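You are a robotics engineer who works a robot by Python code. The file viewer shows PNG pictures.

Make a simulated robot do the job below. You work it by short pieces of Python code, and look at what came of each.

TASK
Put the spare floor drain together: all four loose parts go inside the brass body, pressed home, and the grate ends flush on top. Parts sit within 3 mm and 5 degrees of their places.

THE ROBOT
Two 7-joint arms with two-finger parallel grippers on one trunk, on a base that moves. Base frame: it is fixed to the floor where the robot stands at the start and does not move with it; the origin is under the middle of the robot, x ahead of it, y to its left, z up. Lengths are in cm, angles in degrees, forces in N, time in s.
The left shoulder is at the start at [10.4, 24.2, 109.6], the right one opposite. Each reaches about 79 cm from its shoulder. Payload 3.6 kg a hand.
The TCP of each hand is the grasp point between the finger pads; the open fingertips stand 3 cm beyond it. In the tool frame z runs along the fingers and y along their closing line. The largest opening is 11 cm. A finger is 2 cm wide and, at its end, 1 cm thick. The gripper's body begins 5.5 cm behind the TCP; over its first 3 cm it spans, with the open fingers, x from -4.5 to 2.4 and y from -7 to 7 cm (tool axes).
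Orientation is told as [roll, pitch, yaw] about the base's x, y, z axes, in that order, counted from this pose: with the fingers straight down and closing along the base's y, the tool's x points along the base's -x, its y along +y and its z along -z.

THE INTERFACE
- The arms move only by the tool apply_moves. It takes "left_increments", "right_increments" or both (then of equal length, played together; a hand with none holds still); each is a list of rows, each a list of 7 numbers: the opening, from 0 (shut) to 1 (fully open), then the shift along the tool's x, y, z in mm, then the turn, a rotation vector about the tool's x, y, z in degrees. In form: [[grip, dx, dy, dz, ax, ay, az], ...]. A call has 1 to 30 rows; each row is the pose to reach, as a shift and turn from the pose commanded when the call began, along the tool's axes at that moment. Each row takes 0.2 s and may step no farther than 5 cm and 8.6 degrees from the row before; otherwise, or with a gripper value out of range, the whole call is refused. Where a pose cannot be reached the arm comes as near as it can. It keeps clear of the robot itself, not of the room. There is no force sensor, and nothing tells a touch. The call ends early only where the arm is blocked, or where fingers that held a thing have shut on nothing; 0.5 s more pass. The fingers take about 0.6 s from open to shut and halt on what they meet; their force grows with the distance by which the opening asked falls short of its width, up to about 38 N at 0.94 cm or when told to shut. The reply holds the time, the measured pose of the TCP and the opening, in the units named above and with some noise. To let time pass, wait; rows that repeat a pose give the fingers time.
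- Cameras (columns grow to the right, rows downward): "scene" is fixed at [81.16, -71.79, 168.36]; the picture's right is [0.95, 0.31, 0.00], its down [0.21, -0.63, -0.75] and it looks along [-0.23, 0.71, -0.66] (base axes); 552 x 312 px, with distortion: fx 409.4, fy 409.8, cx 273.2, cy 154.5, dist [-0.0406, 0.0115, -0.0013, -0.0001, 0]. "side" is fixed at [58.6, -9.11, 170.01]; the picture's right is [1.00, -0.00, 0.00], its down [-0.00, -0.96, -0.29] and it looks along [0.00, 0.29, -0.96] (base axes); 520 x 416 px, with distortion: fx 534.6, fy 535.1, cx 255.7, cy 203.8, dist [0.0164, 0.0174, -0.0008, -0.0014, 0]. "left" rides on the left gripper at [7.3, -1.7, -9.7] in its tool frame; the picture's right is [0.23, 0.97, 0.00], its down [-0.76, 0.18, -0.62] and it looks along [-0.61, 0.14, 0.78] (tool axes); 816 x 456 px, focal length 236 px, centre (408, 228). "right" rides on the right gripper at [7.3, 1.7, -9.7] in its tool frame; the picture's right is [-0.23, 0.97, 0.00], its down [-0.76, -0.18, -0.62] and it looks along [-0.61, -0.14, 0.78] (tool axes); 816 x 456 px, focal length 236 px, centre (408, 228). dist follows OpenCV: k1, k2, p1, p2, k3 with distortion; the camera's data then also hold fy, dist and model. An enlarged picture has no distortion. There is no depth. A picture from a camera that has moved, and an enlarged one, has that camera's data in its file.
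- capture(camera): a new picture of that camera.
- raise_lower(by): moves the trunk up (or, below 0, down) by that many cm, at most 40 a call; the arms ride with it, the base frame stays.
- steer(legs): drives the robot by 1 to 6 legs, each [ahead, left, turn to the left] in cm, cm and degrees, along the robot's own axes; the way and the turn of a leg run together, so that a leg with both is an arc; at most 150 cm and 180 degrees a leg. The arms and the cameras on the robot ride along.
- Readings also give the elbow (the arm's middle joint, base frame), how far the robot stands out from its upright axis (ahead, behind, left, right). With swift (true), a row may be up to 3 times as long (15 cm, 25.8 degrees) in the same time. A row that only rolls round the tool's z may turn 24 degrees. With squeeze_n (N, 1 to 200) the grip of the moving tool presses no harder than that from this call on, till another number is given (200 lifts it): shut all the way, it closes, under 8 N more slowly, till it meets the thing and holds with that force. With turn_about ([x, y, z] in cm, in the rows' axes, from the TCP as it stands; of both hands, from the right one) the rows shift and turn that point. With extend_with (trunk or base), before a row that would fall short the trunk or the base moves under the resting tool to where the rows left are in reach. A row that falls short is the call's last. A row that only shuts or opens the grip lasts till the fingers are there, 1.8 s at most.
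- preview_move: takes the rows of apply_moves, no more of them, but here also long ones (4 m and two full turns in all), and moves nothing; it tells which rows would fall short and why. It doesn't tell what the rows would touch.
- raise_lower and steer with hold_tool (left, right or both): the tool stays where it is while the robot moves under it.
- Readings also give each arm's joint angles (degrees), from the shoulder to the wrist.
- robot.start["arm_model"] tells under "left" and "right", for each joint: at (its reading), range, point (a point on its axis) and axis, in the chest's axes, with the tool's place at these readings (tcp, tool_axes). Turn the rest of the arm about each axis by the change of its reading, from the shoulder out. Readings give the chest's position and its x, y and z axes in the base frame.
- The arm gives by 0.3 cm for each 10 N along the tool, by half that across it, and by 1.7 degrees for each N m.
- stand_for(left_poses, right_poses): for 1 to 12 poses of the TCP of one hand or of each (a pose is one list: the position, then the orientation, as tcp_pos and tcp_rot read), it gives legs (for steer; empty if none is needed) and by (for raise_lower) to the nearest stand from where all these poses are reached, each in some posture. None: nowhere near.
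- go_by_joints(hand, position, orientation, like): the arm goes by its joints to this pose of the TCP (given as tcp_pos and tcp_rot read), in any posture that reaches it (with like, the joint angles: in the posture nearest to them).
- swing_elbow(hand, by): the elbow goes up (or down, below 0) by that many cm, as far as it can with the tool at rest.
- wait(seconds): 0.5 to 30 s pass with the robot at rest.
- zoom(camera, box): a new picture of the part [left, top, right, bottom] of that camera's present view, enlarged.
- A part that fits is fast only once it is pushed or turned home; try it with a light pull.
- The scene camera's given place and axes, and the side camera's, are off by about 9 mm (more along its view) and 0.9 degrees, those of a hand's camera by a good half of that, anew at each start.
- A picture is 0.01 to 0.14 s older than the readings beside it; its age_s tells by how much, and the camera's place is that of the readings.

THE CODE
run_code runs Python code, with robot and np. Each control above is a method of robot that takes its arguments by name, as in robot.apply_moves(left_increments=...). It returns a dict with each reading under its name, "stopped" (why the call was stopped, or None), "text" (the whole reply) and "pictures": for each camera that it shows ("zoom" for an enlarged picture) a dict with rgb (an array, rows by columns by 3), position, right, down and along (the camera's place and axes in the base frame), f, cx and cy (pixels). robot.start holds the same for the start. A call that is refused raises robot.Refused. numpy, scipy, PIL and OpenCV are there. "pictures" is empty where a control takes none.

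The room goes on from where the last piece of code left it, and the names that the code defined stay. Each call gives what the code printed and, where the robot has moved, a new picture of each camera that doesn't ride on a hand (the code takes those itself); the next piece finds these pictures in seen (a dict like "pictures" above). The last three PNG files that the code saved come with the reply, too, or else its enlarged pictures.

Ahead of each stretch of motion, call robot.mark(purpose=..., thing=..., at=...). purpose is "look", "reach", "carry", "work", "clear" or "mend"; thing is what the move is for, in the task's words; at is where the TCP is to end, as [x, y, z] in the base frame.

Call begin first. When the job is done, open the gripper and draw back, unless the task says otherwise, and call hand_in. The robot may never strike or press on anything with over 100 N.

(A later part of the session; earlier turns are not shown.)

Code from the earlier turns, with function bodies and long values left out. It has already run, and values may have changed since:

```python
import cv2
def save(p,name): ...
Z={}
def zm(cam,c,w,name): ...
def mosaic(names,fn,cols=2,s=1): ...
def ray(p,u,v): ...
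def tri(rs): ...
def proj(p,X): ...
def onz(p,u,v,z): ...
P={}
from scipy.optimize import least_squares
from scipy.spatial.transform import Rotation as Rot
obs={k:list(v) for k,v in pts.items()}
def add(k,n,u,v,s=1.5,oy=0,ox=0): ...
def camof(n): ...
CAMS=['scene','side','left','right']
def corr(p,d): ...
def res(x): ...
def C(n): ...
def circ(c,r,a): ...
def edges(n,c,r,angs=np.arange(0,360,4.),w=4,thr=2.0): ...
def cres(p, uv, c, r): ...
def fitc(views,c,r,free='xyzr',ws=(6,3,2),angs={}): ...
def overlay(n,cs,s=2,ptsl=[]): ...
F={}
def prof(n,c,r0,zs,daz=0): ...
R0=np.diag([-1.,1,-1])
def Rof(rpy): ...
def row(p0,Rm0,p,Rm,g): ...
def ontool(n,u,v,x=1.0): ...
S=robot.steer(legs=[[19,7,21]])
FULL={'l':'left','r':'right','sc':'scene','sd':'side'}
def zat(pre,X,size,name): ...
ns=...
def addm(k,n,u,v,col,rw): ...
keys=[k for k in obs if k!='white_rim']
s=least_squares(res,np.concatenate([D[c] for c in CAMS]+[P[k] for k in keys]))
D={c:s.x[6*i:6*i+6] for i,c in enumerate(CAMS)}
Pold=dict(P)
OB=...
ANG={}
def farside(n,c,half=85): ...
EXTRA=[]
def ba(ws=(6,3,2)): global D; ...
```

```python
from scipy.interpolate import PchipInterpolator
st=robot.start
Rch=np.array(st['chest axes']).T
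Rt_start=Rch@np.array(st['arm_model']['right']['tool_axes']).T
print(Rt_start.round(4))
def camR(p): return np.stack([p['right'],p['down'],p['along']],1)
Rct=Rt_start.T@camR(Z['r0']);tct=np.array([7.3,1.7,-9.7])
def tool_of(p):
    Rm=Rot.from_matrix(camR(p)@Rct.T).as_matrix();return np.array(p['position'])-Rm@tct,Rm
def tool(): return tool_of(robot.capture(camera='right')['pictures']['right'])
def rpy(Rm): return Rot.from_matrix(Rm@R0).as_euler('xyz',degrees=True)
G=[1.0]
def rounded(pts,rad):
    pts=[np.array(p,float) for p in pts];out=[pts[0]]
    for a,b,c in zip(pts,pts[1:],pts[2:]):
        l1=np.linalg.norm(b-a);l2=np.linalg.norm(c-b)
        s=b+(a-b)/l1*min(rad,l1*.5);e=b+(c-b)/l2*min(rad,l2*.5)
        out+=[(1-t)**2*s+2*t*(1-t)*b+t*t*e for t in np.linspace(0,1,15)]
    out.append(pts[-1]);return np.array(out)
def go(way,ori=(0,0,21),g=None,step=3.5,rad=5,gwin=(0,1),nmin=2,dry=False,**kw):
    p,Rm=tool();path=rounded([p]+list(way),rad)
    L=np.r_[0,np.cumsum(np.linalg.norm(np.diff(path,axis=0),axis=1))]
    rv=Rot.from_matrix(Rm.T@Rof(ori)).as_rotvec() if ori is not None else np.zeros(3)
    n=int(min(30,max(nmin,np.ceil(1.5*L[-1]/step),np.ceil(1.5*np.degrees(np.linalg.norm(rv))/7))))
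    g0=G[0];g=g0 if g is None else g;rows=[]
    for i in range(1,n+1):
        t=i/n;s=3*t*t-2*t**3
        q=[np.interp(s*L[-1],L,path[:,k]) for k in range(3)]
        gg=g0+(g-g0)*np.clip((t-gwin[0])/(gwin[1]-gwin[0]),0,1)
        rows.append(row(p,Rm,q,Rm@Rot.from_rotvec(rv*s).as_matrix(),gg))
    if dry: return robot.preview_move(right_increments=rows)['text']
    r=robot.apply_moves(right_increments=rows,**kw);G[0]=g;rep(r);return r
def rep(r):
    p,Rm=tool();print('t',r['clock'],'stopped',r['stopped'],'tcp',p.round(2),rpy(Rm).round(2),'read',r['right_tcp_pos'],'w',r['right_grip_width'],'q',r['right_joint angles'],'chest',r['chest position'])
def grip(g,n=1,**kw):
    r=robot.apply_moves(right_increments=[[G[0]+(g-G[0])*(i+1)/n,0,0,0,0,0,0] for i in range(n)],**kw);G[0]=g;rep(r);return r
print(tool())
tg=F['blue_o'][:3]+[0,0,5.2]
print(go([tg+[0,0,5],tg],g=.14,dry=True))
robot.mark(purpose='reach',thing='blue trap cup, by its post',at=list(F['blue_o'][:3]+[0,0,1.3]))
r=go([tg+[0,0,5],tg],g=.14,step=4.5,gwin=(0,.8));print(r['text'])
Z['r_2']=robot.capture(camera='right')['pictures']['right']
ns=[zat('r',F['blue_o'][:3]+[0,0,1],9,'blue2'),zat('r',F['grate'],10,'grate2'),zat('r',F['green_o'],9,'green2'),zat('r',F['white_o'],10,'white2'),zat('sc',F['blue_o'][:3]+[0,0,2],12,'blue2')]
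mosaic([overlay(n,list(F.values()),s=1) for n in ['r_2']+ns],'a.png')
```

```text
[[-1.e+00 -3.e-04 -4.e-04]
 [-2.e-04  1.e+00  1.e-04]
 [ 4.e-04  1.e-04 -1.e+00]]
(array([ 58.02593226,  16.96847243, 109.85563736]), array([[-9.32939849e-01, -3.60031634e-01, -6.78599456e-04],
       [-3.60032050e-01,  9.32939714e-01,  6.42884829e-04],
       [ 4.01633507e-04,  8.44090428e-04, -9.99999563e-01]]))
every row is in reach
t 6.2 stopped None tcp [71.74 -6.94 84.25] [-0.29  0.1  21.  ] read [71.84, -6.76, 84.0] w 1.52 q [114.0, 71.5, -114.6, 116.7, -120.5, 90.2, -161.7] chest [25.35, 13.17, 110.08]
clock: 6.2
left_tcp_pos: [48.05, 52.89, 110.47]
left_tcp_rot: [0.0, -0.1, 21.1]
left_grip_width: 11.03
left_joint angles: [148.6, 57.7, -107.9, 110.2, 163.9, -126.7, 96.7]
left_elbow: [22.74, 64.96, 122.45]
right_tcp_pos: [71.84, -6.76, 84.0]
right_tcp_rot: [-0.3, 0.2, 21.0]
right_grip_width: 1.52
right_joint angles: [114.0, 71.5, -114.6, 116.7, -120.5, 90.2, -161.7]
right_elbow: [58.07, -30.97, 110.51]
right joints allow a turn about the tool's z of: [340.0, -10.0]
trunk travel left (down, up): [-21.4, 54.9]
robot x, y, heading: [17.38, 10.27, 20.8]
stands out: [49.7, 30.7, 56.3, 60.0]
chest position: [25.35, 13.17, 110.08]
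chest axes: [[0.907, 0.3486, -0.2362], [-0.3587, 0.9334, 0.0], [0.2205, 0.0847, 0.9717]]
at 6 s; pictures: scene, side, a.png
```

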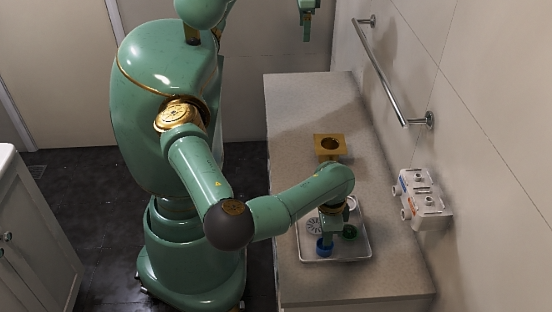

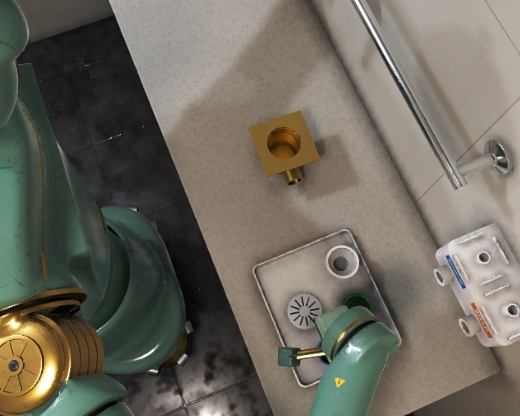

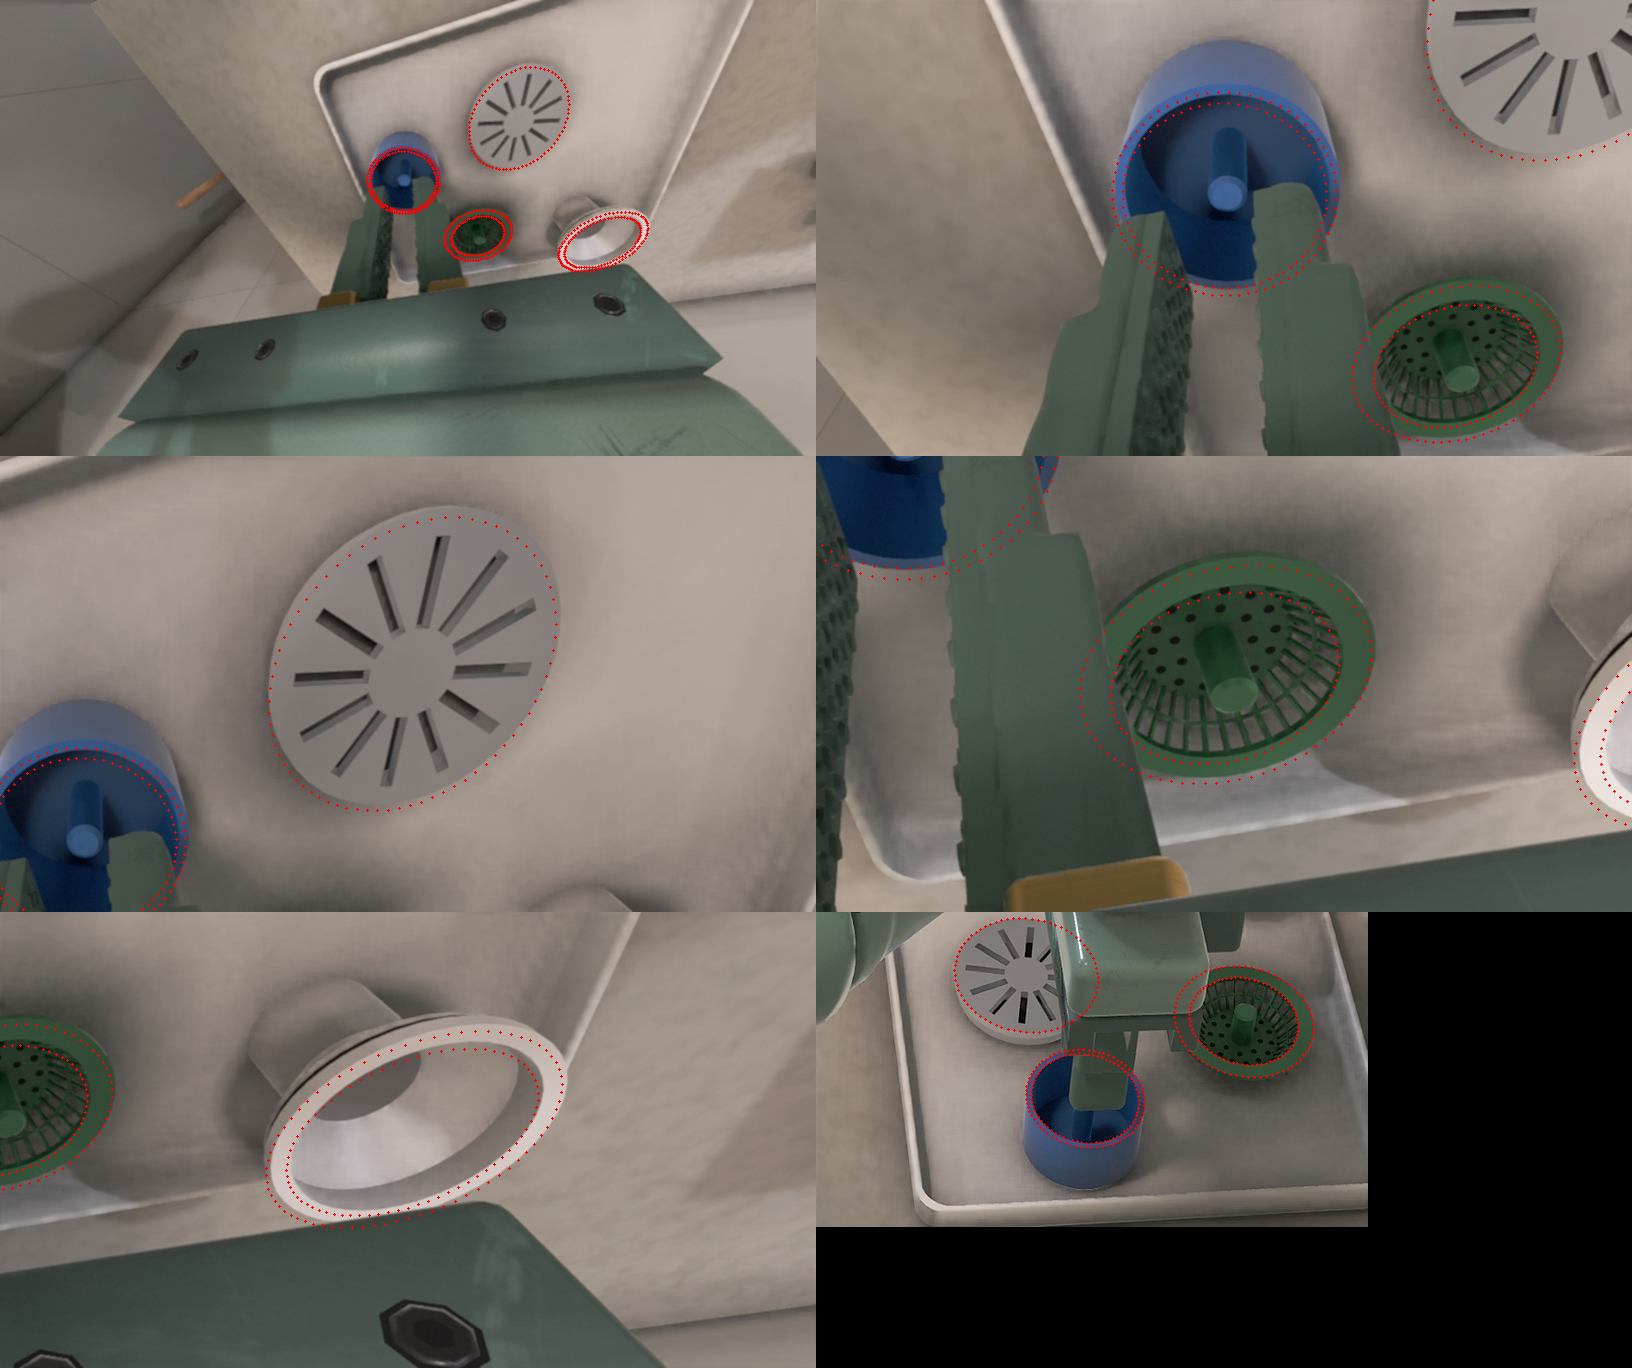

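```python
FO=[('r_blue2',(1,-1,.76),(350,211)),('r_blue2',(1,1,.76),(438,190)),('r_f1',(1,-1,5.5),(788/1.5,74/1.5)),('r_f1',(-1,-1,5.5),(857/1.5,195/1.5)),('r_f2',(1,1,5.5),(337/1.5,86/1.5)),('r_f2',(-1,1,5.5),(336/1.5,234/1.5))]
def fing(DD,FF):
    r=[]
    for n,(sx,sy,h),uv in FO:
        p,Rm=tool_of(Z[n]);r+=list((proj(corr(Z[n],DD['right']),p+Rm@np.array([sx,sy*h,3]))-uv)/2.5)
    return np.array(r)
print(fing(D,F).round(1))
EXTRA[:]=[fing]
def visang(n,k,bad):
    a=np.arange(0,360,4.);uv=proj(C(n),circ(F[k][:3],F[k][3],a));return a[[not bad(u,v) for u,v in uv]]
# start values from points
obs['blue_post'].append(('r_blue2',411,195));obs['grate'].append(('r_grate2',411.5,673-456));obs['green_post'].append(('r_green2',1234-816,695-456))
Pold={k:tri([ray(C(n),u,v) for n,u,v in obs[k][:-1]])[0] for k in keys}
s=least_squares(lambda x:np.r_[res(x),fing({'right':x[18:24]},None)],np.concatenate([D[c] for c in CAMS]+[P[k] for k in keys]))
D={c:s.x[6*i:6*i+6] for i,c in enumerate(CAMS)}
for i,k in enumerate(keys): P[k]=s.x[24+3*i:27+3*i]
print(s.cost,{k:P[k].round(2) for k in keys})
for k,pk in dict(blue_o='blue_post',blue_i='blue_post',white_o='green_post',white_i='green_post',green_o='green_post',green_i='green_post',grate='grate').items(): F[k][:3]+=P[pk]-Pold[pk]
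F['bore'][:3]=np.mean([P[k] for k in('b1','b2','b3','b4')],0)
for k in('blue_o','blue_i'): OB[k].append('r_blue2');ANG[k,'r_blue2']=visang('r_blue2',k,lambda u,v:v>190 and not 380<u<430)
for k in('white_o','white_i'): OB[k].append('r_white2')
OB['grate'].append('r_grate2')
OB['green_i'].append('r_green2');ANG['green_i','r_green2']=visang('r_green2','green_i',lambda u,v:u<335)
ba();print(fing(D,F).round(1))
p,Rm=tool();print(Rm.T@(F['blue_o'][:3]-p))
pl=[p+Rm@np.array([sx,sy*h,z]) for sx in(-1,1) for sy in(-1,1) for h,z in((.76,3),(1.72,3),(2.2,0))]
zat('sc',F['blue_o'][:3]+[0,0,1],7,'blue2')
mosaic([overlay(n,list(F.values()),s=1.3,ptsl=pl) for n in ['r_blue2','sc_blue2']],'a.png',cols=1)
```

```text
[-1.6  1.  -3.5  2.1 -2.9  1.6 -1.7  2.  -1.6  1.2 -1.4  3. ]
27.568936946627137 {'blue_post': array([71.69, -6.91, 79.16]), 'green_post': array([76.79,  0.09, 78.14]), 'grate': array([67.68, -0.23, 77.33]), 'b1': array([58.06, 31.78, 83.06]), 'b2': array([67.49, 35.1 , 83.05]), 'b3': array([70.79, 25.65, 83.04]), 'b4': array([61.35, 22.33, 83.06])}
bore sc_body 71 0.24; bore sd_body 71 0.21; bore l_body 72 0.21; bore r_body 72 0.25; bore r_body1 72 0.22; bore l_body1 72 0.28; blue_o sc_blue 72 0.01; blue_o sd_blue 70 0.21; blue_o l_tray 69 0.28; blue_o r_blue 71 0.25; blue_o r_blue1 72 0.24; blue_o r_blue2 49 0.26; blue_i sc_blue 72 0.25; blue_i sd_blue 72 0.22; blue_i l_tray 72 0.27; blue_i r_blue 72 0.24; blue_i r_blue1 72 0.25; blue_i r_blue2 51 0.25; white_o sc_white 69 0.24; white_o sd_white 62 0.27; white_o r_white 71 0.23; white_o r_white1 69 0.23; white_o l_white1 70 0.47; white_o r_white2 64 0.23; white_i sc_white 72 0.23; white_i sd_white 72 0.06; white_i r_white 72 0.24; white_i r_white1 69 0.23; white_i l_white1 72 0.49; white_i r_white2 72 0.24; green_o sc_green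 57 0.23; green_o sd_green 57 0.04; green_o r_green 57 0.26; green_o r_green1 50 0.24; green_i sc_green 69 0.25; green_i sd_green 67 0.21; green_i r_green 69 0.23; green_i r_green1 62 0.23; green_i r_green2 64 0.04; grate sc_grate 55 0.23; grate sd_grate 57 0.24; grate r_grate 54 0.22; grate r_grate1 46 0.22; grate r_grate2 58 0.22; 
scene [-0.31 -0.07  0.44 -0.3  -1.01  0.11] [0.19 0.21 0.13 0.09 0.09 0.07]
side [ 0.27 -0.14 -0.89 -0.04  0.24  0.15] [0.21 0.22 0.06 0.13 0.13 0.04]
left [-0.49  0.65 -0.53  0.57 -0.21  0.24] [0.05 0.05 0.06 0.04 0.05 0.02]
right [ 0.25 -0.19  0.98  0.42  0.08  0.56] [0.02 0.02 0.04 0.01 0.02 0.01]
bore [64.385 28.704 83.133  3.056] [0.02 0.02 0.05 0.  ]
blue_o [71.674 -6.894 79.243  2.323] [0.03 0.02 0.05 0.  ]
blue_i [71.674 -6.893 79.244  2.114] [0.03 0.02 0.05 0.  ]
white_o [74.122  7.806 80.368  2.866] [0.02 0.02 0.05 0.  ]
white_i [74.122  7.806 80.368  2.443] [0.02 0.02 0.05 0.  ]
green_o [76.786  0.111 77.579  2.822] [0.03 0.02 0.05 0.01]
green_i [76.786  0.11  77.58   2.214] [0.03 0.02 0.05 0.  ]
grate [67.663 -0.206 77.36   3.004] [0.02 0.02 0.05 0.01]
19.30082793362293 9.997192845859841 51.472561458063545
[ 0.9 -0.4 -1.4  0.7  0.4  0.3  1.2  0.5 -0.7 -0.3 -0.5  1.2]
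[0.03312738 0.09362702 5.00276409]
at 6 s; pictures: a.png
```

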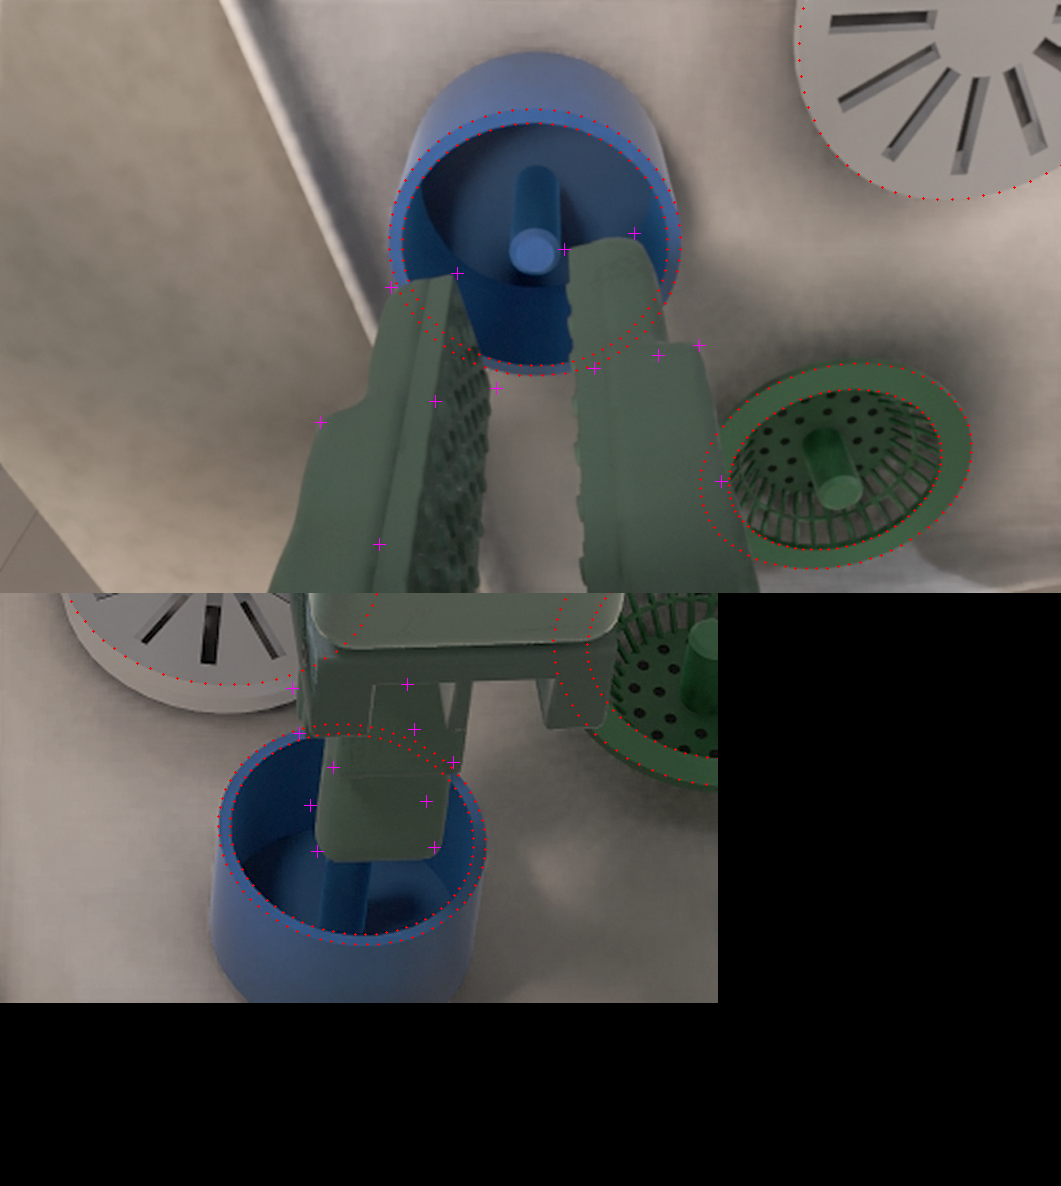

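```python
tg=F['blue_o'][:3]+[0,0,1.4]
r=go([tg],g=.111,step=1.2,gwin=(0,.25))
zat('r',F['blue_o'],8,'blue3')
p,Rm=tool();off=Rm.T@(F['blue_o'][:3]-p);print(off)
if r['stopped'] is None and np.hypot(*off[:2])<.25: r=grip(0,squeeze_n=30)
zat('r',F['blue_o'],8,'blue4');zat('sc',F['blue_o'],8,'blue4')
mosaic([overlay(n,list(F.values()),s=1) for n in ['r_blue3','r_blue4','sc_blue4']],'a.png')
```

```text
t 7.6 stopped None tcp [71.76 -6.87 80.67] [1.200e-01 1.000e-02 2.102e+01] read [71.73, -6.72, 80.52] w 1.21 q [110.4, 70.0, -117.5, 114.7, -120.5, 82.8, -158.5] chest [25.34, 13.16, 110.11]
[0.09283399 0.00848076 1.43135372]
t 8.5 stopped None tcp [71.79 -6.87 80.69] [ 0.12  0.06 21.01] read [71.75, -6.72, 80.53] w 0.67 q [110.4, 70.0, -117.5, 114.6, -120.4, 82.8, -158.6] chest [25.35, 13.16, 110.11]
at 8 s; pictures: scene, side, a.png
```

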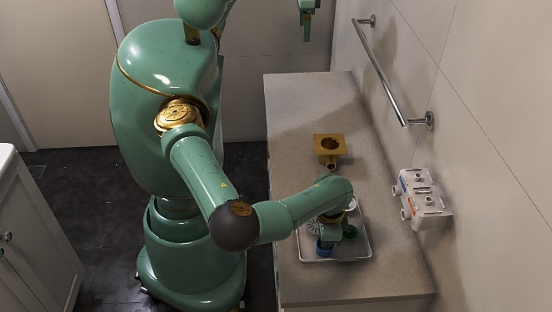

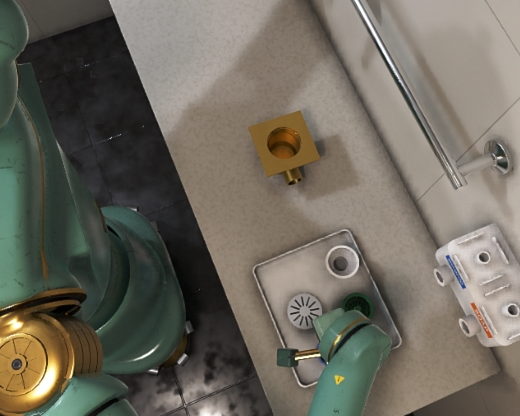

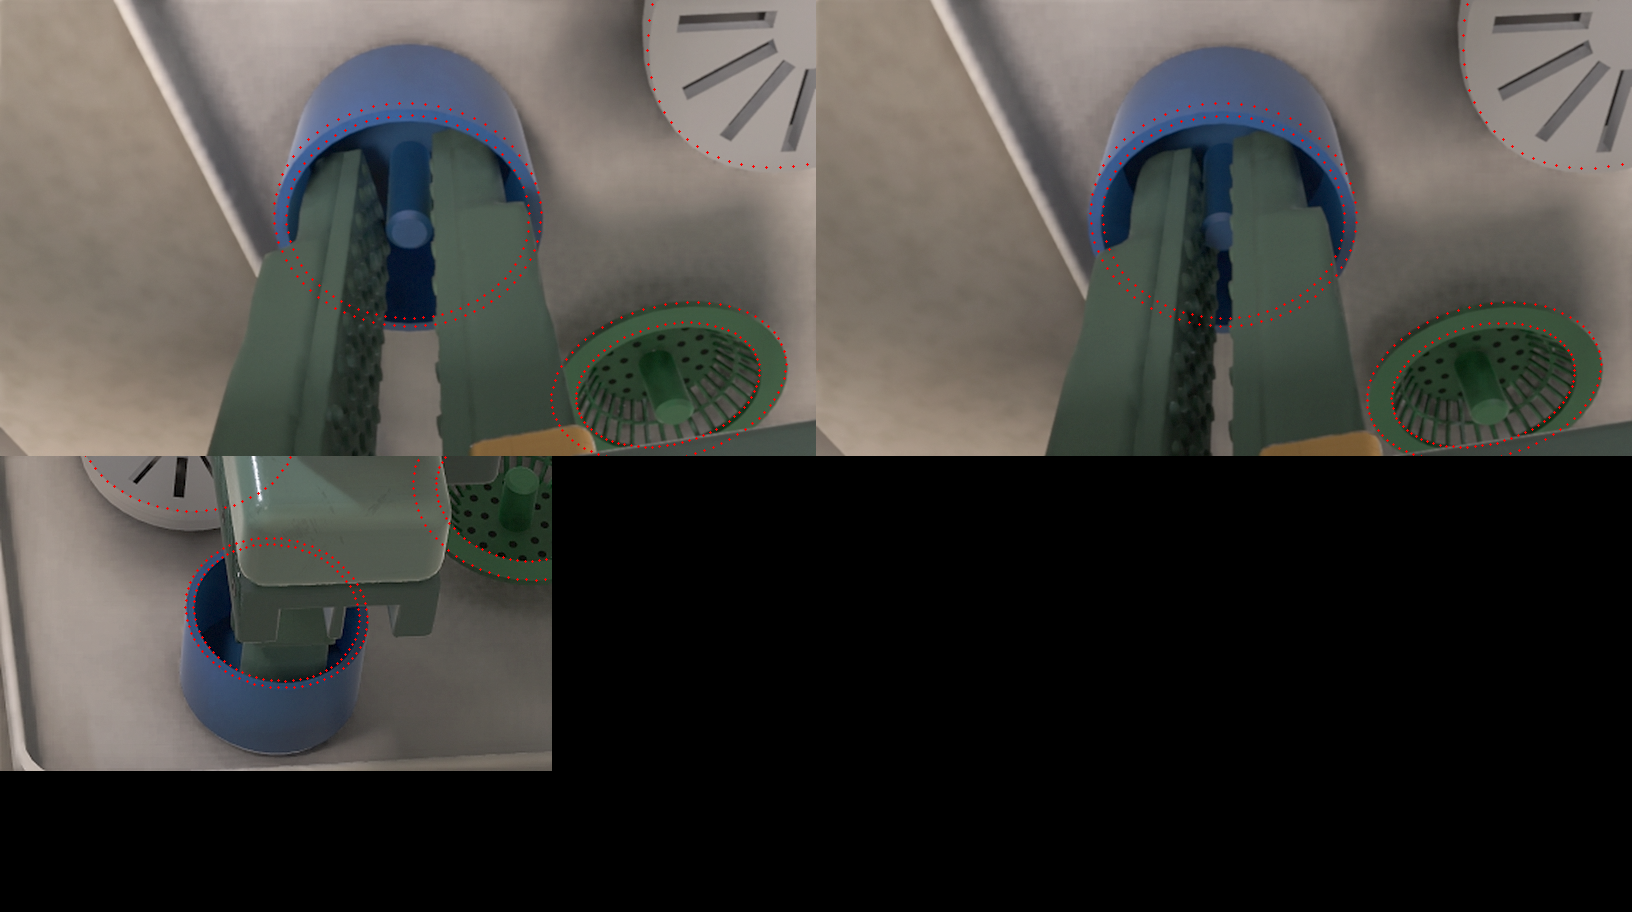

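```python
B=F['bore'][:3].copy()
robot.mark(purpose='carry',thing='blue trap cup into the brass body',at=list(B+[0,0,-2.4]))
p,_=tool()
way=[[p[0],p[1],91.5],[B[0],B[1],92.5],B+[0,0,5.8]]
print(go(way,dry=True))
r=go(way,step=4.5)
ns=[zat('r',B+[0,0,1.5],13,'body5'),zat('l',B+[0,0,1.5],16,'body5'),zat('sc',B+[0,0,1],13,'body5'),zat('sd',B+[0,0,1],14,'body5')]
p,Rm=tool();cup=[np.r_[p+Rm@[0,0,z],2.323] for z in(1.43,4.43)]
mosaic([overlay(n,[F['bore']]+cup,s=1.1) for n in ns],'a.png')
```

```text
every row is in reach
t 12.1 stopped None tcp [64.28 28.69 89.02] [ 0.04 -0.32 21.  ] read [64.37, 28.69, 88.9] w 0.67 q [110.7, 10.0, -102.1, 89.3, -111.5, 94.8, -130.6] chest [25.28, 13.35, 110.03]
at 12 s; pictures: scene, side, a.png
```

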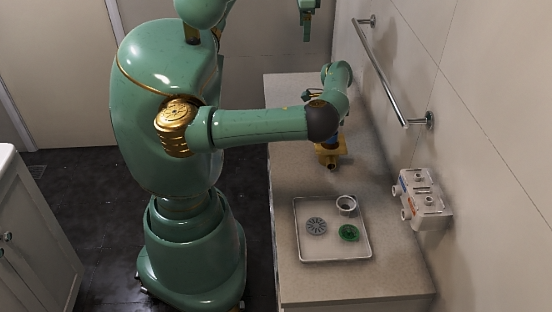

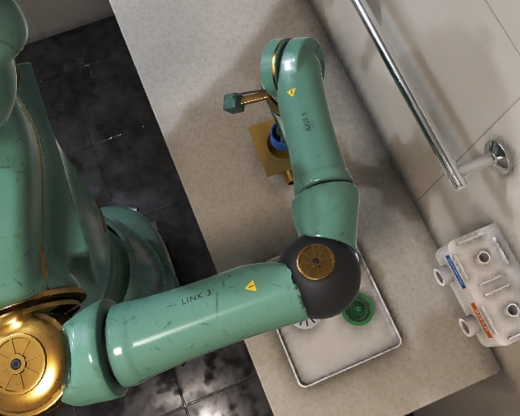

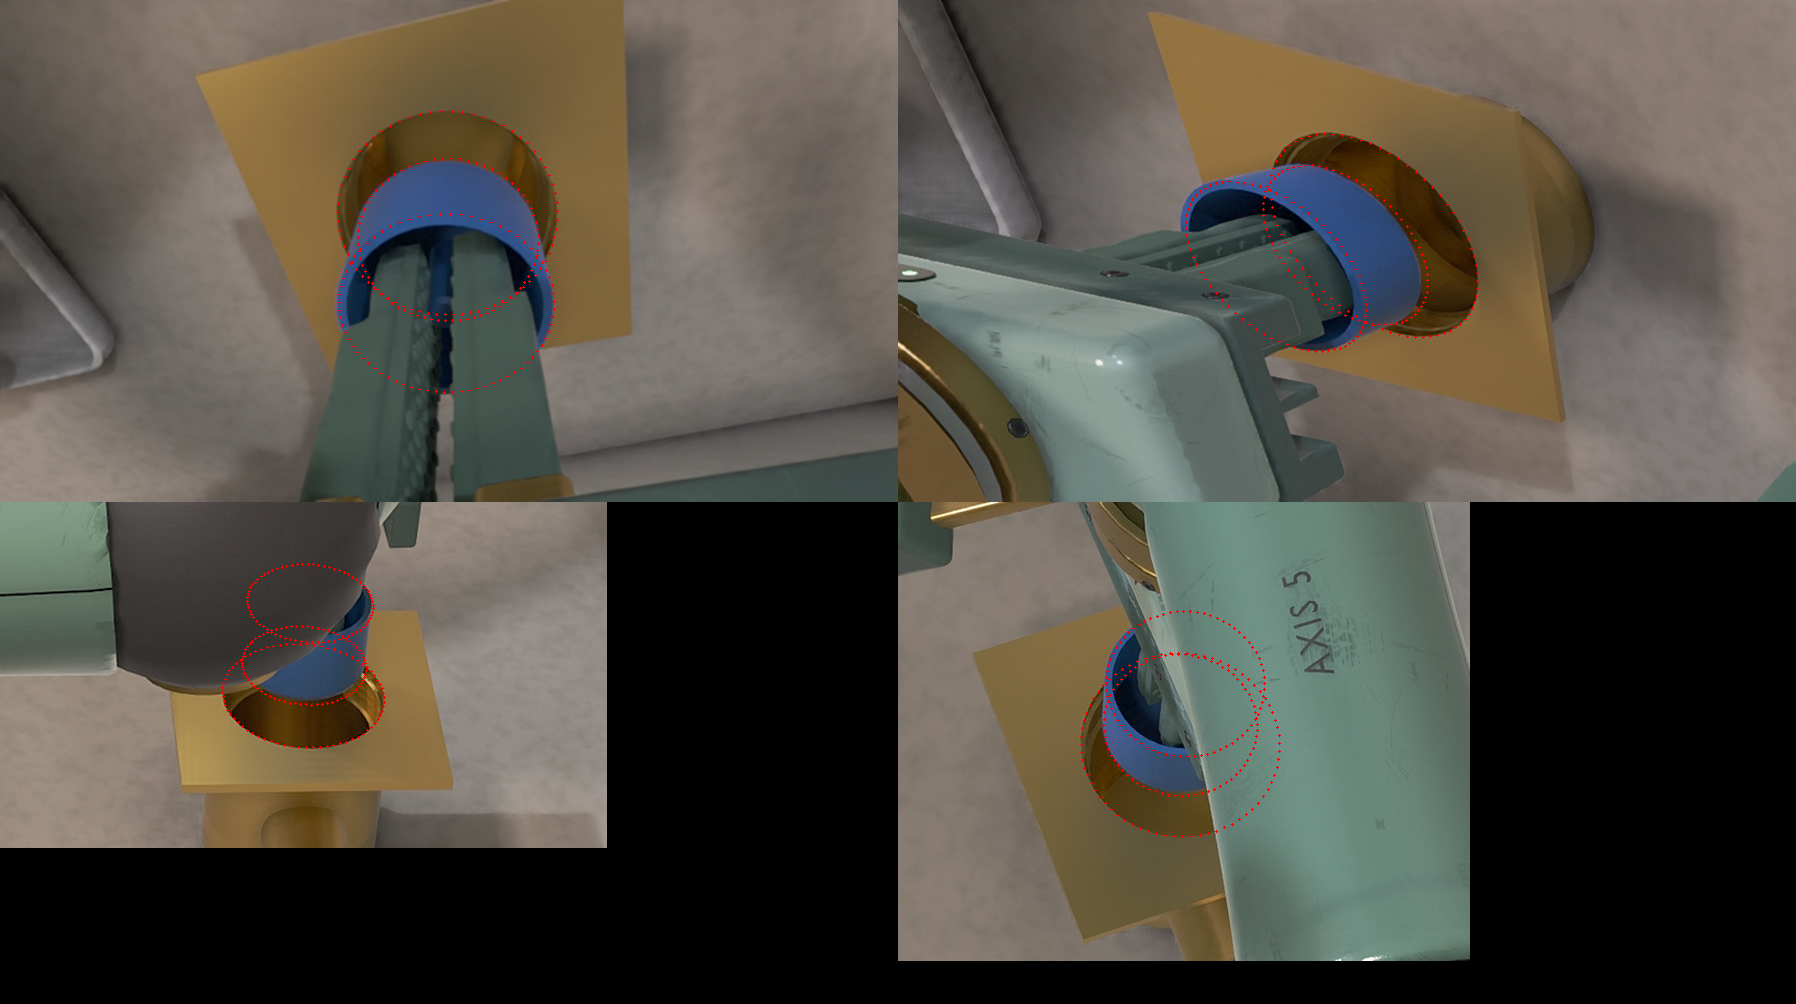

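```python
def inbore(n,c,r,m=.25):
    a=np.arange(0,360,3.);X=circ(c,r,a);o=C(n)['position']
    Y=o+(X-o)*((B[2]-o[2])/(X[:,2]-o[2]))[:,None]
    return a[np.hypot(*(Y-B)[:,:2].T)<3.056-m]
for nm,z,r_ in [('floor',-6.78,2.35),('cone top',-5.6,2.74),('ledge in',-1.8,2.74),('ledge out',-1.78,2.91),('step in',-.47,2.92)]:
    vs=['sd_bore','l_bore','r_body1']+(['l_body1','sc_bore'] if z>-3 else [])
    c=B+[0,0,z];ang={n:(inbore(n,c,r_) if z<-3 else farside(n,c,70)) for n in vs}
    v,e,_=fitc(vs,c,r_,free='zr',angs=ang,ws=(3,2,2));print(nm,round(v[2]-B[2],3),v[3].round(3),round(e,2))
def nearside(n,c,h=70): return farside(n,c,h)+180
c=F['blue_o'][:3]-[0,0,2.95];vs=['sc_blue','r_blue','r_blue1','r_blue2','l_tray']
v,e,_=fitc(vs,c,2.32,free='zr',angs={n:nearside(n,c) for n in vs},ws=(5,3,2));print('cup bottom',v,e)
c=F['white_o'][:3]-[0,0,4.1];vs=['sc_white','r_white','r_white2','l_white1']
v,e,_=fitc(vs,c,1.5,free='zr',angs={n:nearside(n,c) for n in vs},ws=(6,3,2));print('white bottom',v,e)
c=cup[0][:3];vs=['r_body5','l_body5','sd_body5']
ang={'r_body5':nearside('r_body5',c,85),'l_body5':nearside('l_body5',c,85),'sd_body5':np.arange(145,275,3.)}
v,e,_=fitc(vs,c,2.114,free='xyz',angs=ang,ws=(6,3,2));print('cup',v,e,'tool->',Rm.T@(v[:3]-p),'to bore',B-v[:3])
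cupc=v[:3].copy()
```

```text
floor -6.951 2.426 0.51
cone top -5.751 2.794 0.25
ledge in -1.806 2.744 0.26
ledge out -1.8 2.915 0.25
step in -0.463 2.914 0.25
cup bottom [71.67356653 -6.89370593 76.1989876   2.27771161] 0.5998536523236528
white bottom [74.12247719  7.80568658 76.25405934  1.50743763] 0.26067984916248504
cup [64.24096333 28.65993582 87.74922722  2.114     ] 0.25195559092791253 tool-> [ 0.05806033 -0.01836816  1.27008657] to bore [ 0.14384496  0.04428824 -4.61616055]
at 12 s; pictures: none, as the robot has not moved
```

```python
p,_=tool();xy=p[:2]+[.12,.03]
r=go([[*xy,p[2]-1.5],[*xy,p[2]-8.25]],step=2.0,rad=1)
ns=[zat('r',B+[0,0,-1],10,'body6'),zat('l',B,14,'body6'),zat('sc',B,13,'body6'),zat('sd',B,14,'body6')]
p,Rm=tool();cup=[np.r_[p+Rm@[0,0,z],2.323] for z in(1.35,)];print(cup[0][:3]-B)
mosaic([overlay(n,[F['bore']]+cup,s=1.1) for n in ns],'a.png')
```

```text
t 14.5 stopped None tcp [64.29 28.86 80.9 ] [ 0.   -0.31 21.01] read [64.29, 28.78, 80.8] w 0.67 q [102.1, 8.2, -106.4, 85.6, -115.8, 87.2, -127.7] chest [25.28, 13.34, 110.03]
[-0.08552261  0.15787486 -3.58378298]
at 15 s; pictures: scene, side, a.png
```

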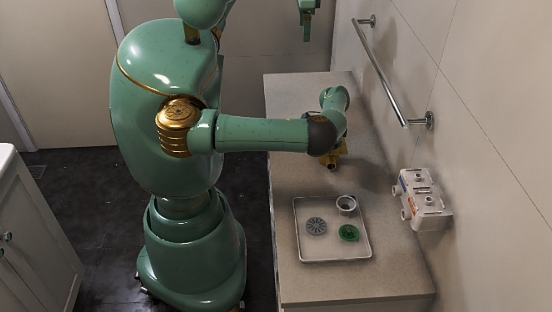

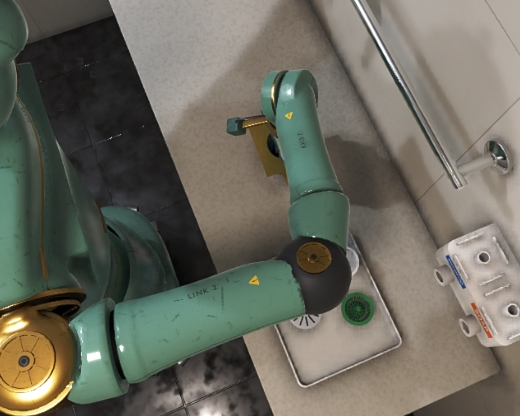

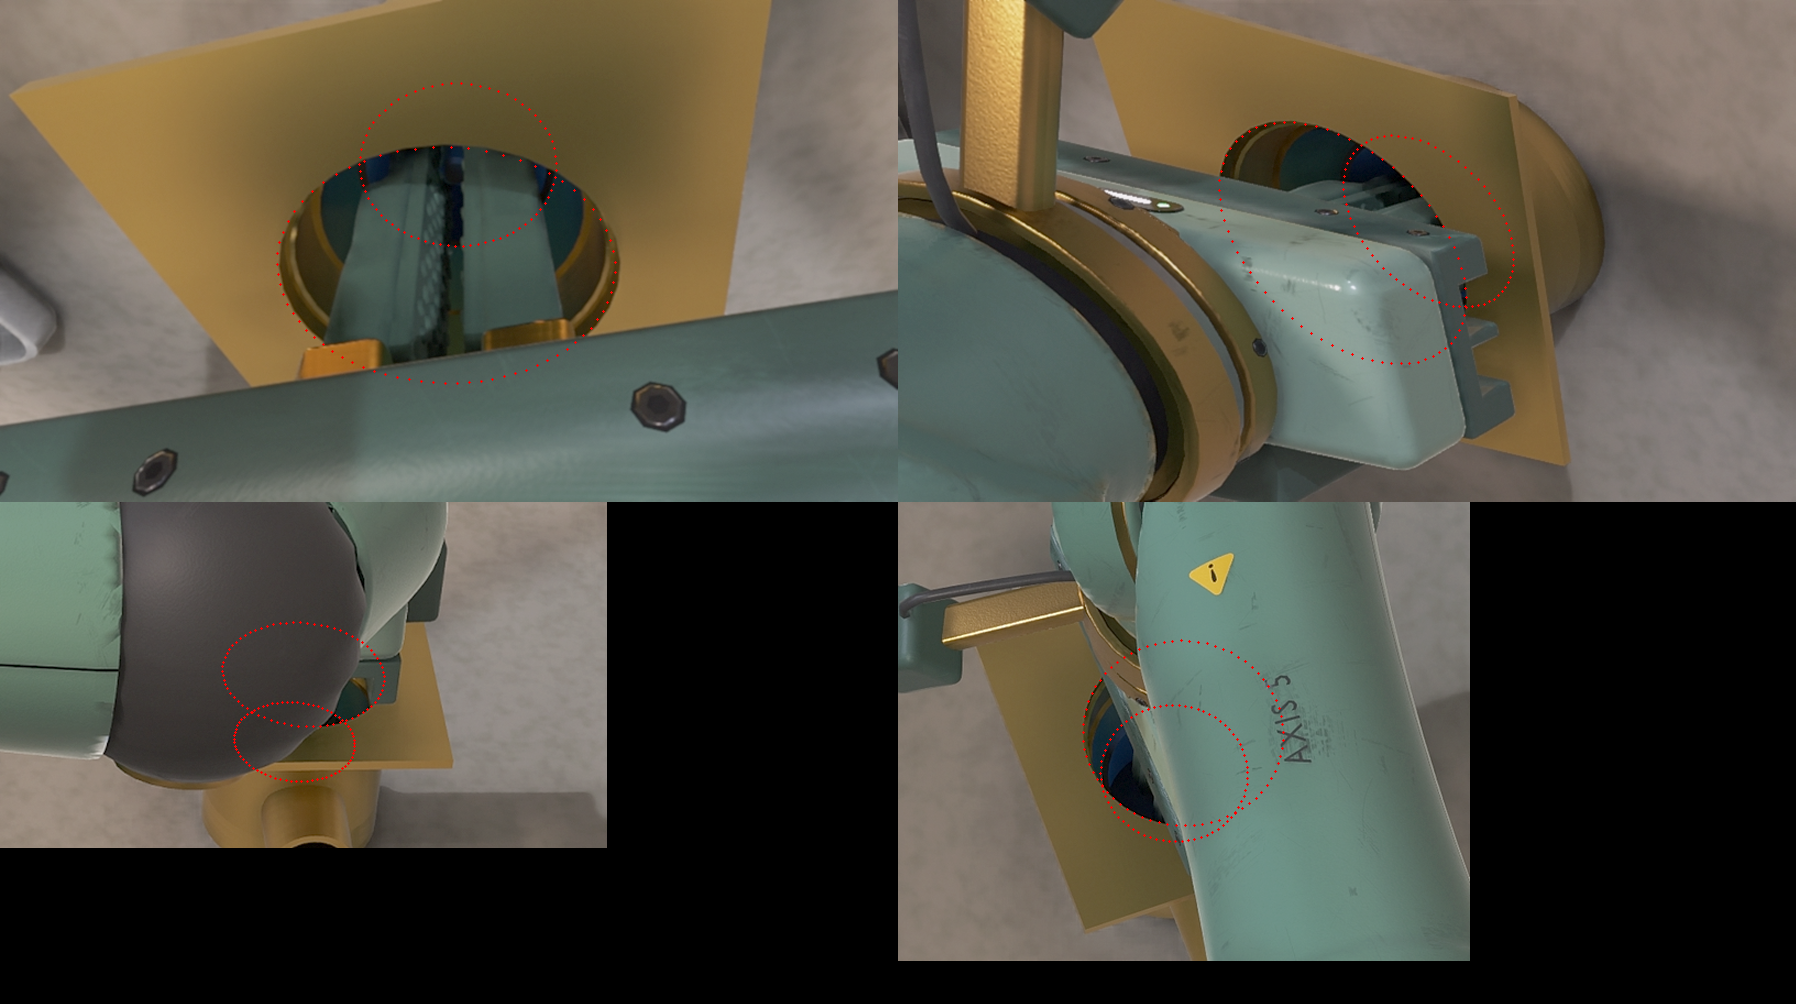

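```python
robot.mark(purpose='work',thing='press the blue trap cup home',at=list(B+[0,0,-2.5]))
def rel(d,n=3,g=None,hold=0,**kw):
    p,Rm=tool();g0=G[0];g=g0 if g is None else g
    rows=[row(p,Rm,p+np.array(d)*(i+1)/n,Rm,g0+(g-g0)*(i+1)/n) for i in range(n)];rows+=[rows[-1]]*hold
    r=robot.apply_moves(right_increments=rows,**kw);G[0]=g;rep(r);return r
r=rel([.06,-.08,-.85],n=4);print(r['text'])
ns=[zat('r',B+[0,0,-1],10,'body7'),zat('sd',B,10,'body7')]
p,Rm=tool();cup=[np.r_[p+Rm@[0,0,z],2.323] for z in(1.35,)];print(cup[0][:3]-B)
mosaic([overlay(n,[F['bore']]+cup,s=1.1) for n in ns],'a.png')
```

```text
t 15.6 stopped None tcp [64.35 28.71 80.74] [ 0.17  0.09 21.  ] read [64.48, 28.75, 80.59] w 0.67 q [101.7, 8.3, -106.4, 85.1, -115.6, 86.8, -128.1] chest [25.13, 13.24, 110.18]
clock: 15.6
left_tcp_pos: [48.02, 52.85, 110.4]
left_tcp_rot: [-0.1, -0.2, 21.1]
left_grip_width: 11.03
left_joint angles: [148.3, 57.8, -107.9, 110.2, 163.6, -126.5, 96.5]
left_elbow: [22.73, 65.05, 122.45]
right_tcp_pos: [64.48, 28.75, 80.59]
right_tcp_rot: [0.2, 0.2, 21.0]
right_grip_width: 0.67
right_joint angles: [101.7, 8.3, -106.4, 85.1, -115.6, 86.8, -128.1]
right_elbow: [65.4, 0.92, 107.77]
right joints allow a turn about the tool's z of: [320.0, -40.0]
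trunk travel left (down, up): [-21.4, 54.9]
robot x, y, heading: [17.38, 10.27, 20.8]
stands out: [56.4, 30.7, 56.3, 32.5]
chest position: [25.13, 13.24, 110.18]
chest axes: [[0.9076, 0.3488, -0.2338], [-0.3588, 0.9334, -0.0002], [0.2182, 0.0841, 0.9723]]
[-0.03757911  0.00821713 -3.73904463]
at 16 s; pictures: scene, side, a.png
```

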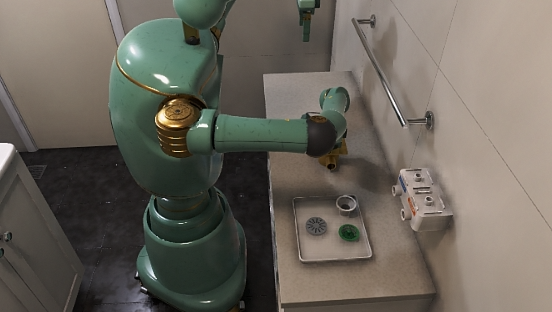

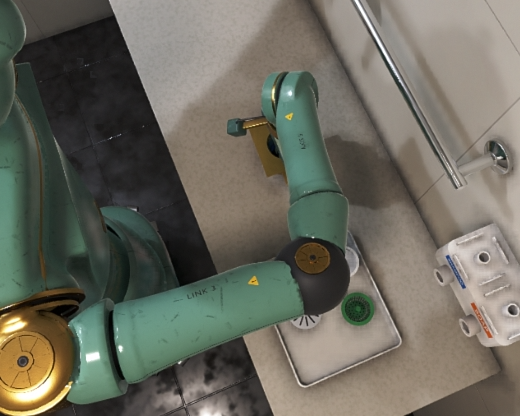

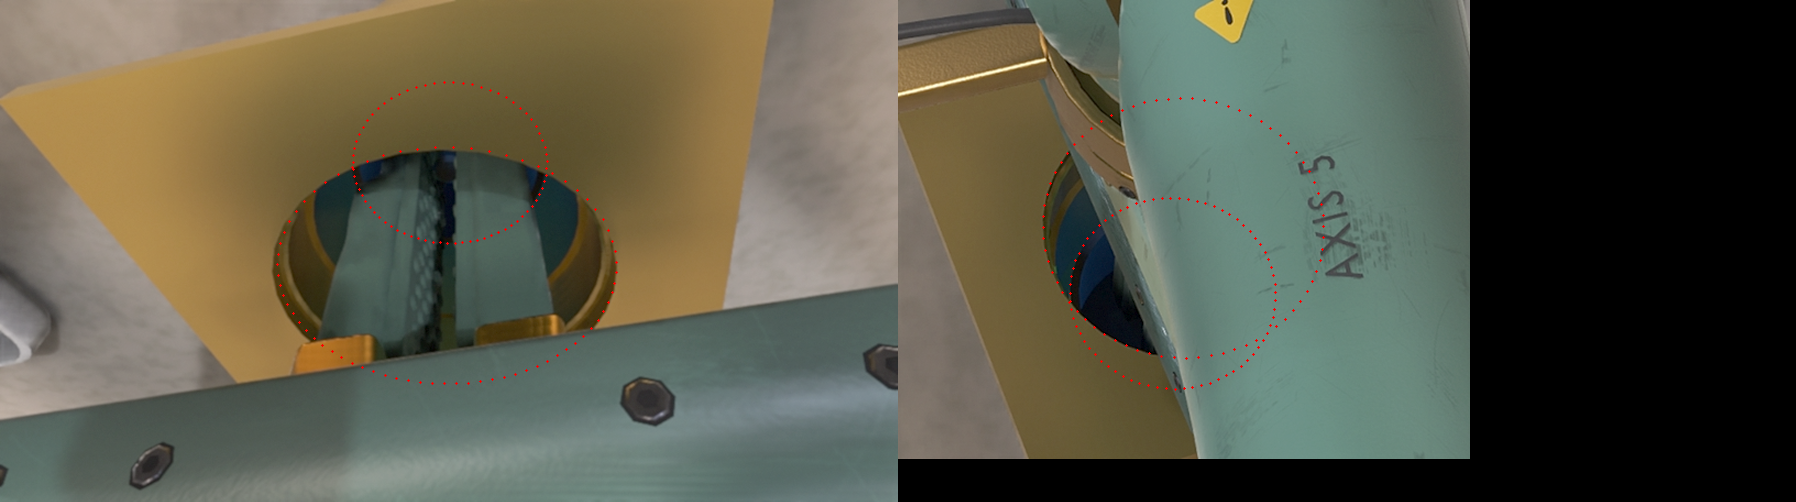

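```python
robot.mark(purpose='work',thing='light pull on the blue trap cup',at=list(B+[0,0,-2.1]))
zat('l',B,16,'a');zat('sc',B-[0,0,3],14,'a');zm('right',(400,230),400,'r_a')
r=rel([0,0,1.05],n=4)
zat('l',B,16,'b');zat('sc',B-[0,0,3],14,'b');zm('right',(400,230),400,'r_b')
def diff(a,b):
    A=cv2.cvtColor(Z[a]['rgb'],cv2.COLOR_RGB2GRAY);Bb=cv2.cvtColor(Z[b]['rgb'],cv2.COLOR_RGB2GRAY)
    Z['d_'+a]={'rgb':(255*(np.stack([A,Bb,Bb],-1)/255.)**.6).astype(np.uint8)};return 'd_'+a
mosaic([diff('l_a','l_b'),diff('sc_a','sc_b'),diff('r_a','r_b'),overlay('r_b',[F['bore']],s=1)],'a.png',s=1.1)
```

```text
t 16.7 stopped None tcp [64.44 28.67 81.06] [ 0.23 -0.1  20.95] read [64.52, 28.76, 81.08] w 0.67 q [102.3, 8.4, -106.3, 85.7, -115.4, 87.2, -128.0] chest [25.28, 13.34, 110.1]
at 17 s; pictures: scene, side, a.png
```

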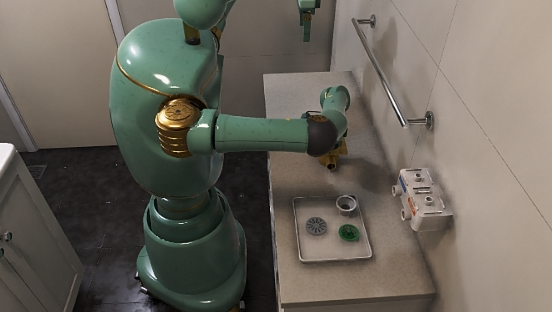

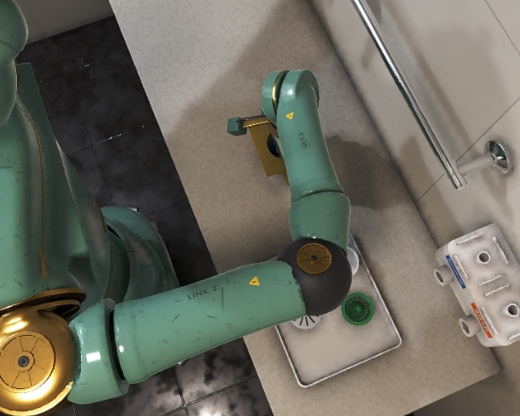

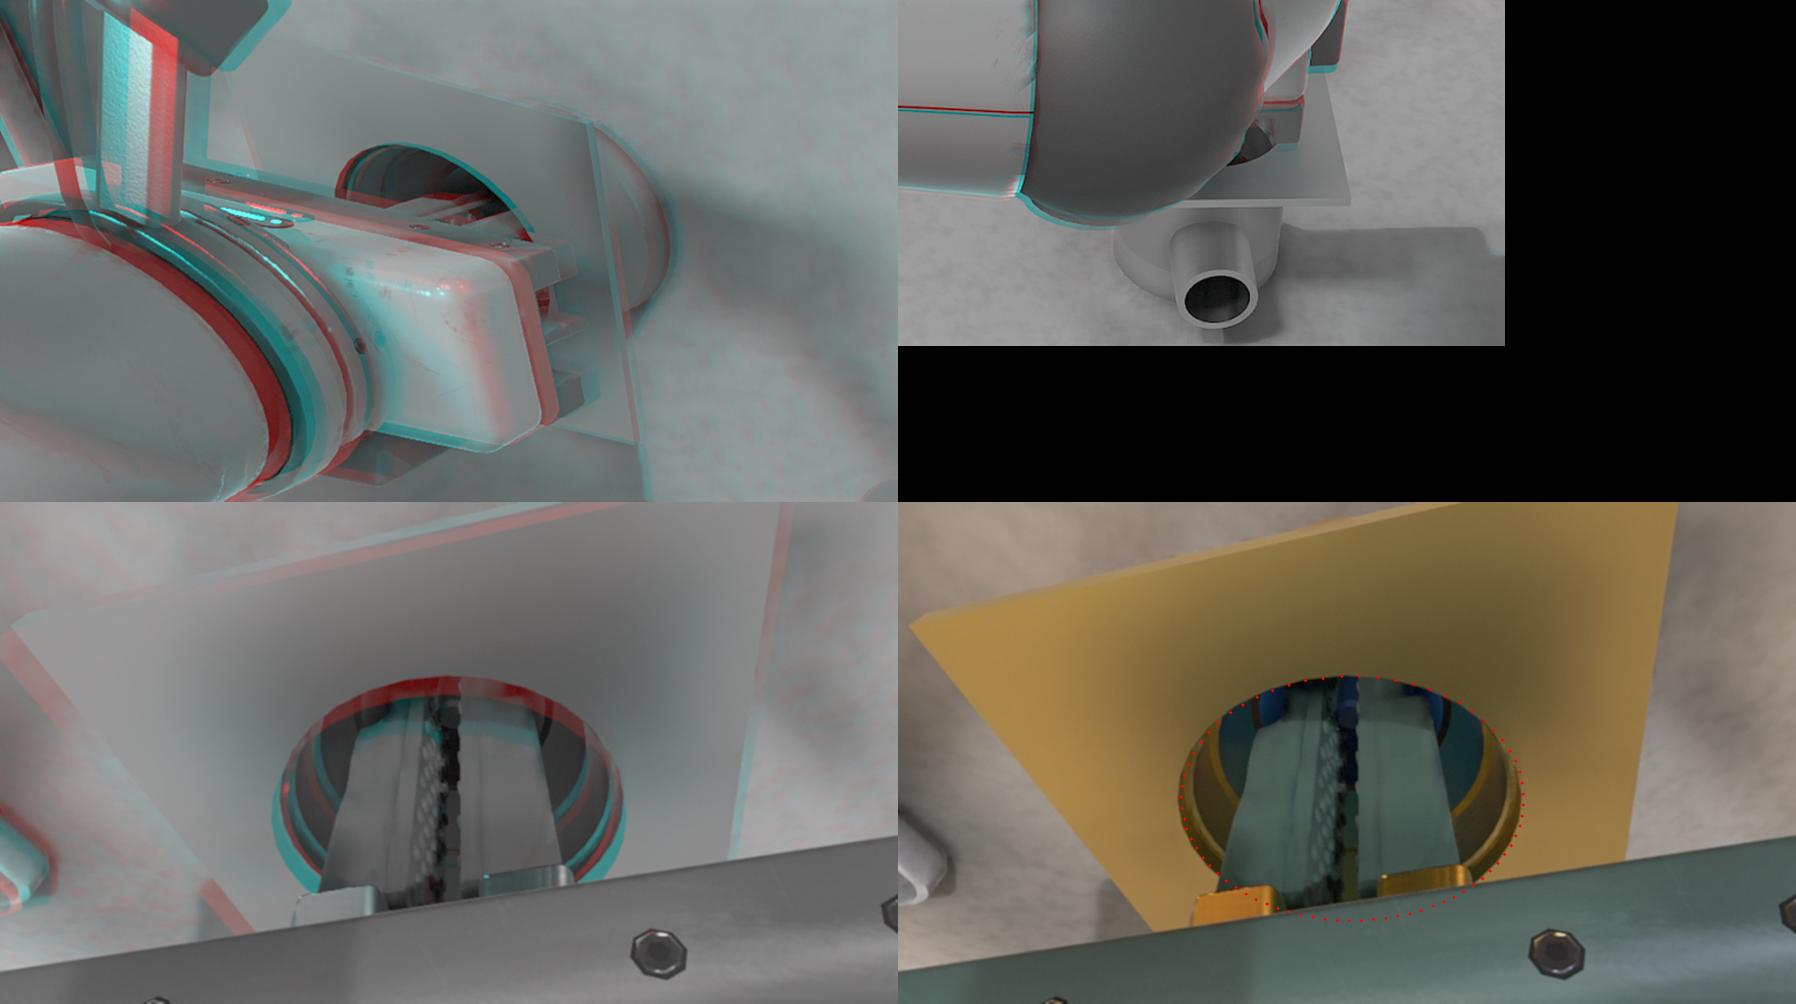

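```python
robot.mark(purpose='work',thing='press the blue trap cup home',at=list(B+[0,0,-2.5]))
r=rel([0,0,-1.5],n=5,hold=1,squeeze_n=38)
zm('right',(400,230),400,'r_c');zat('sc',B-[0,0,3],14,'c')
mosaic([diff('sc_a','sc_c'),diff('r_a','r_c'),overlay('r_a',[F['bore']],s=1),overlay('r_c',[F['bore']],s=1)],'a.png',s=1.1)
```

```text
t 18.0 stopped None tcp [64.5  28.67 80.56] [ 0.17 -0.27 20.81] read [64.35, 28.76, 80.57] w 0.68 q [101.0, 8.5, -105.6, 85.1, -116.9, 87.7, -128.4] chest [25.34, 13.13, 110.06]
at 18 s; pictures: scene, side, a.png
```

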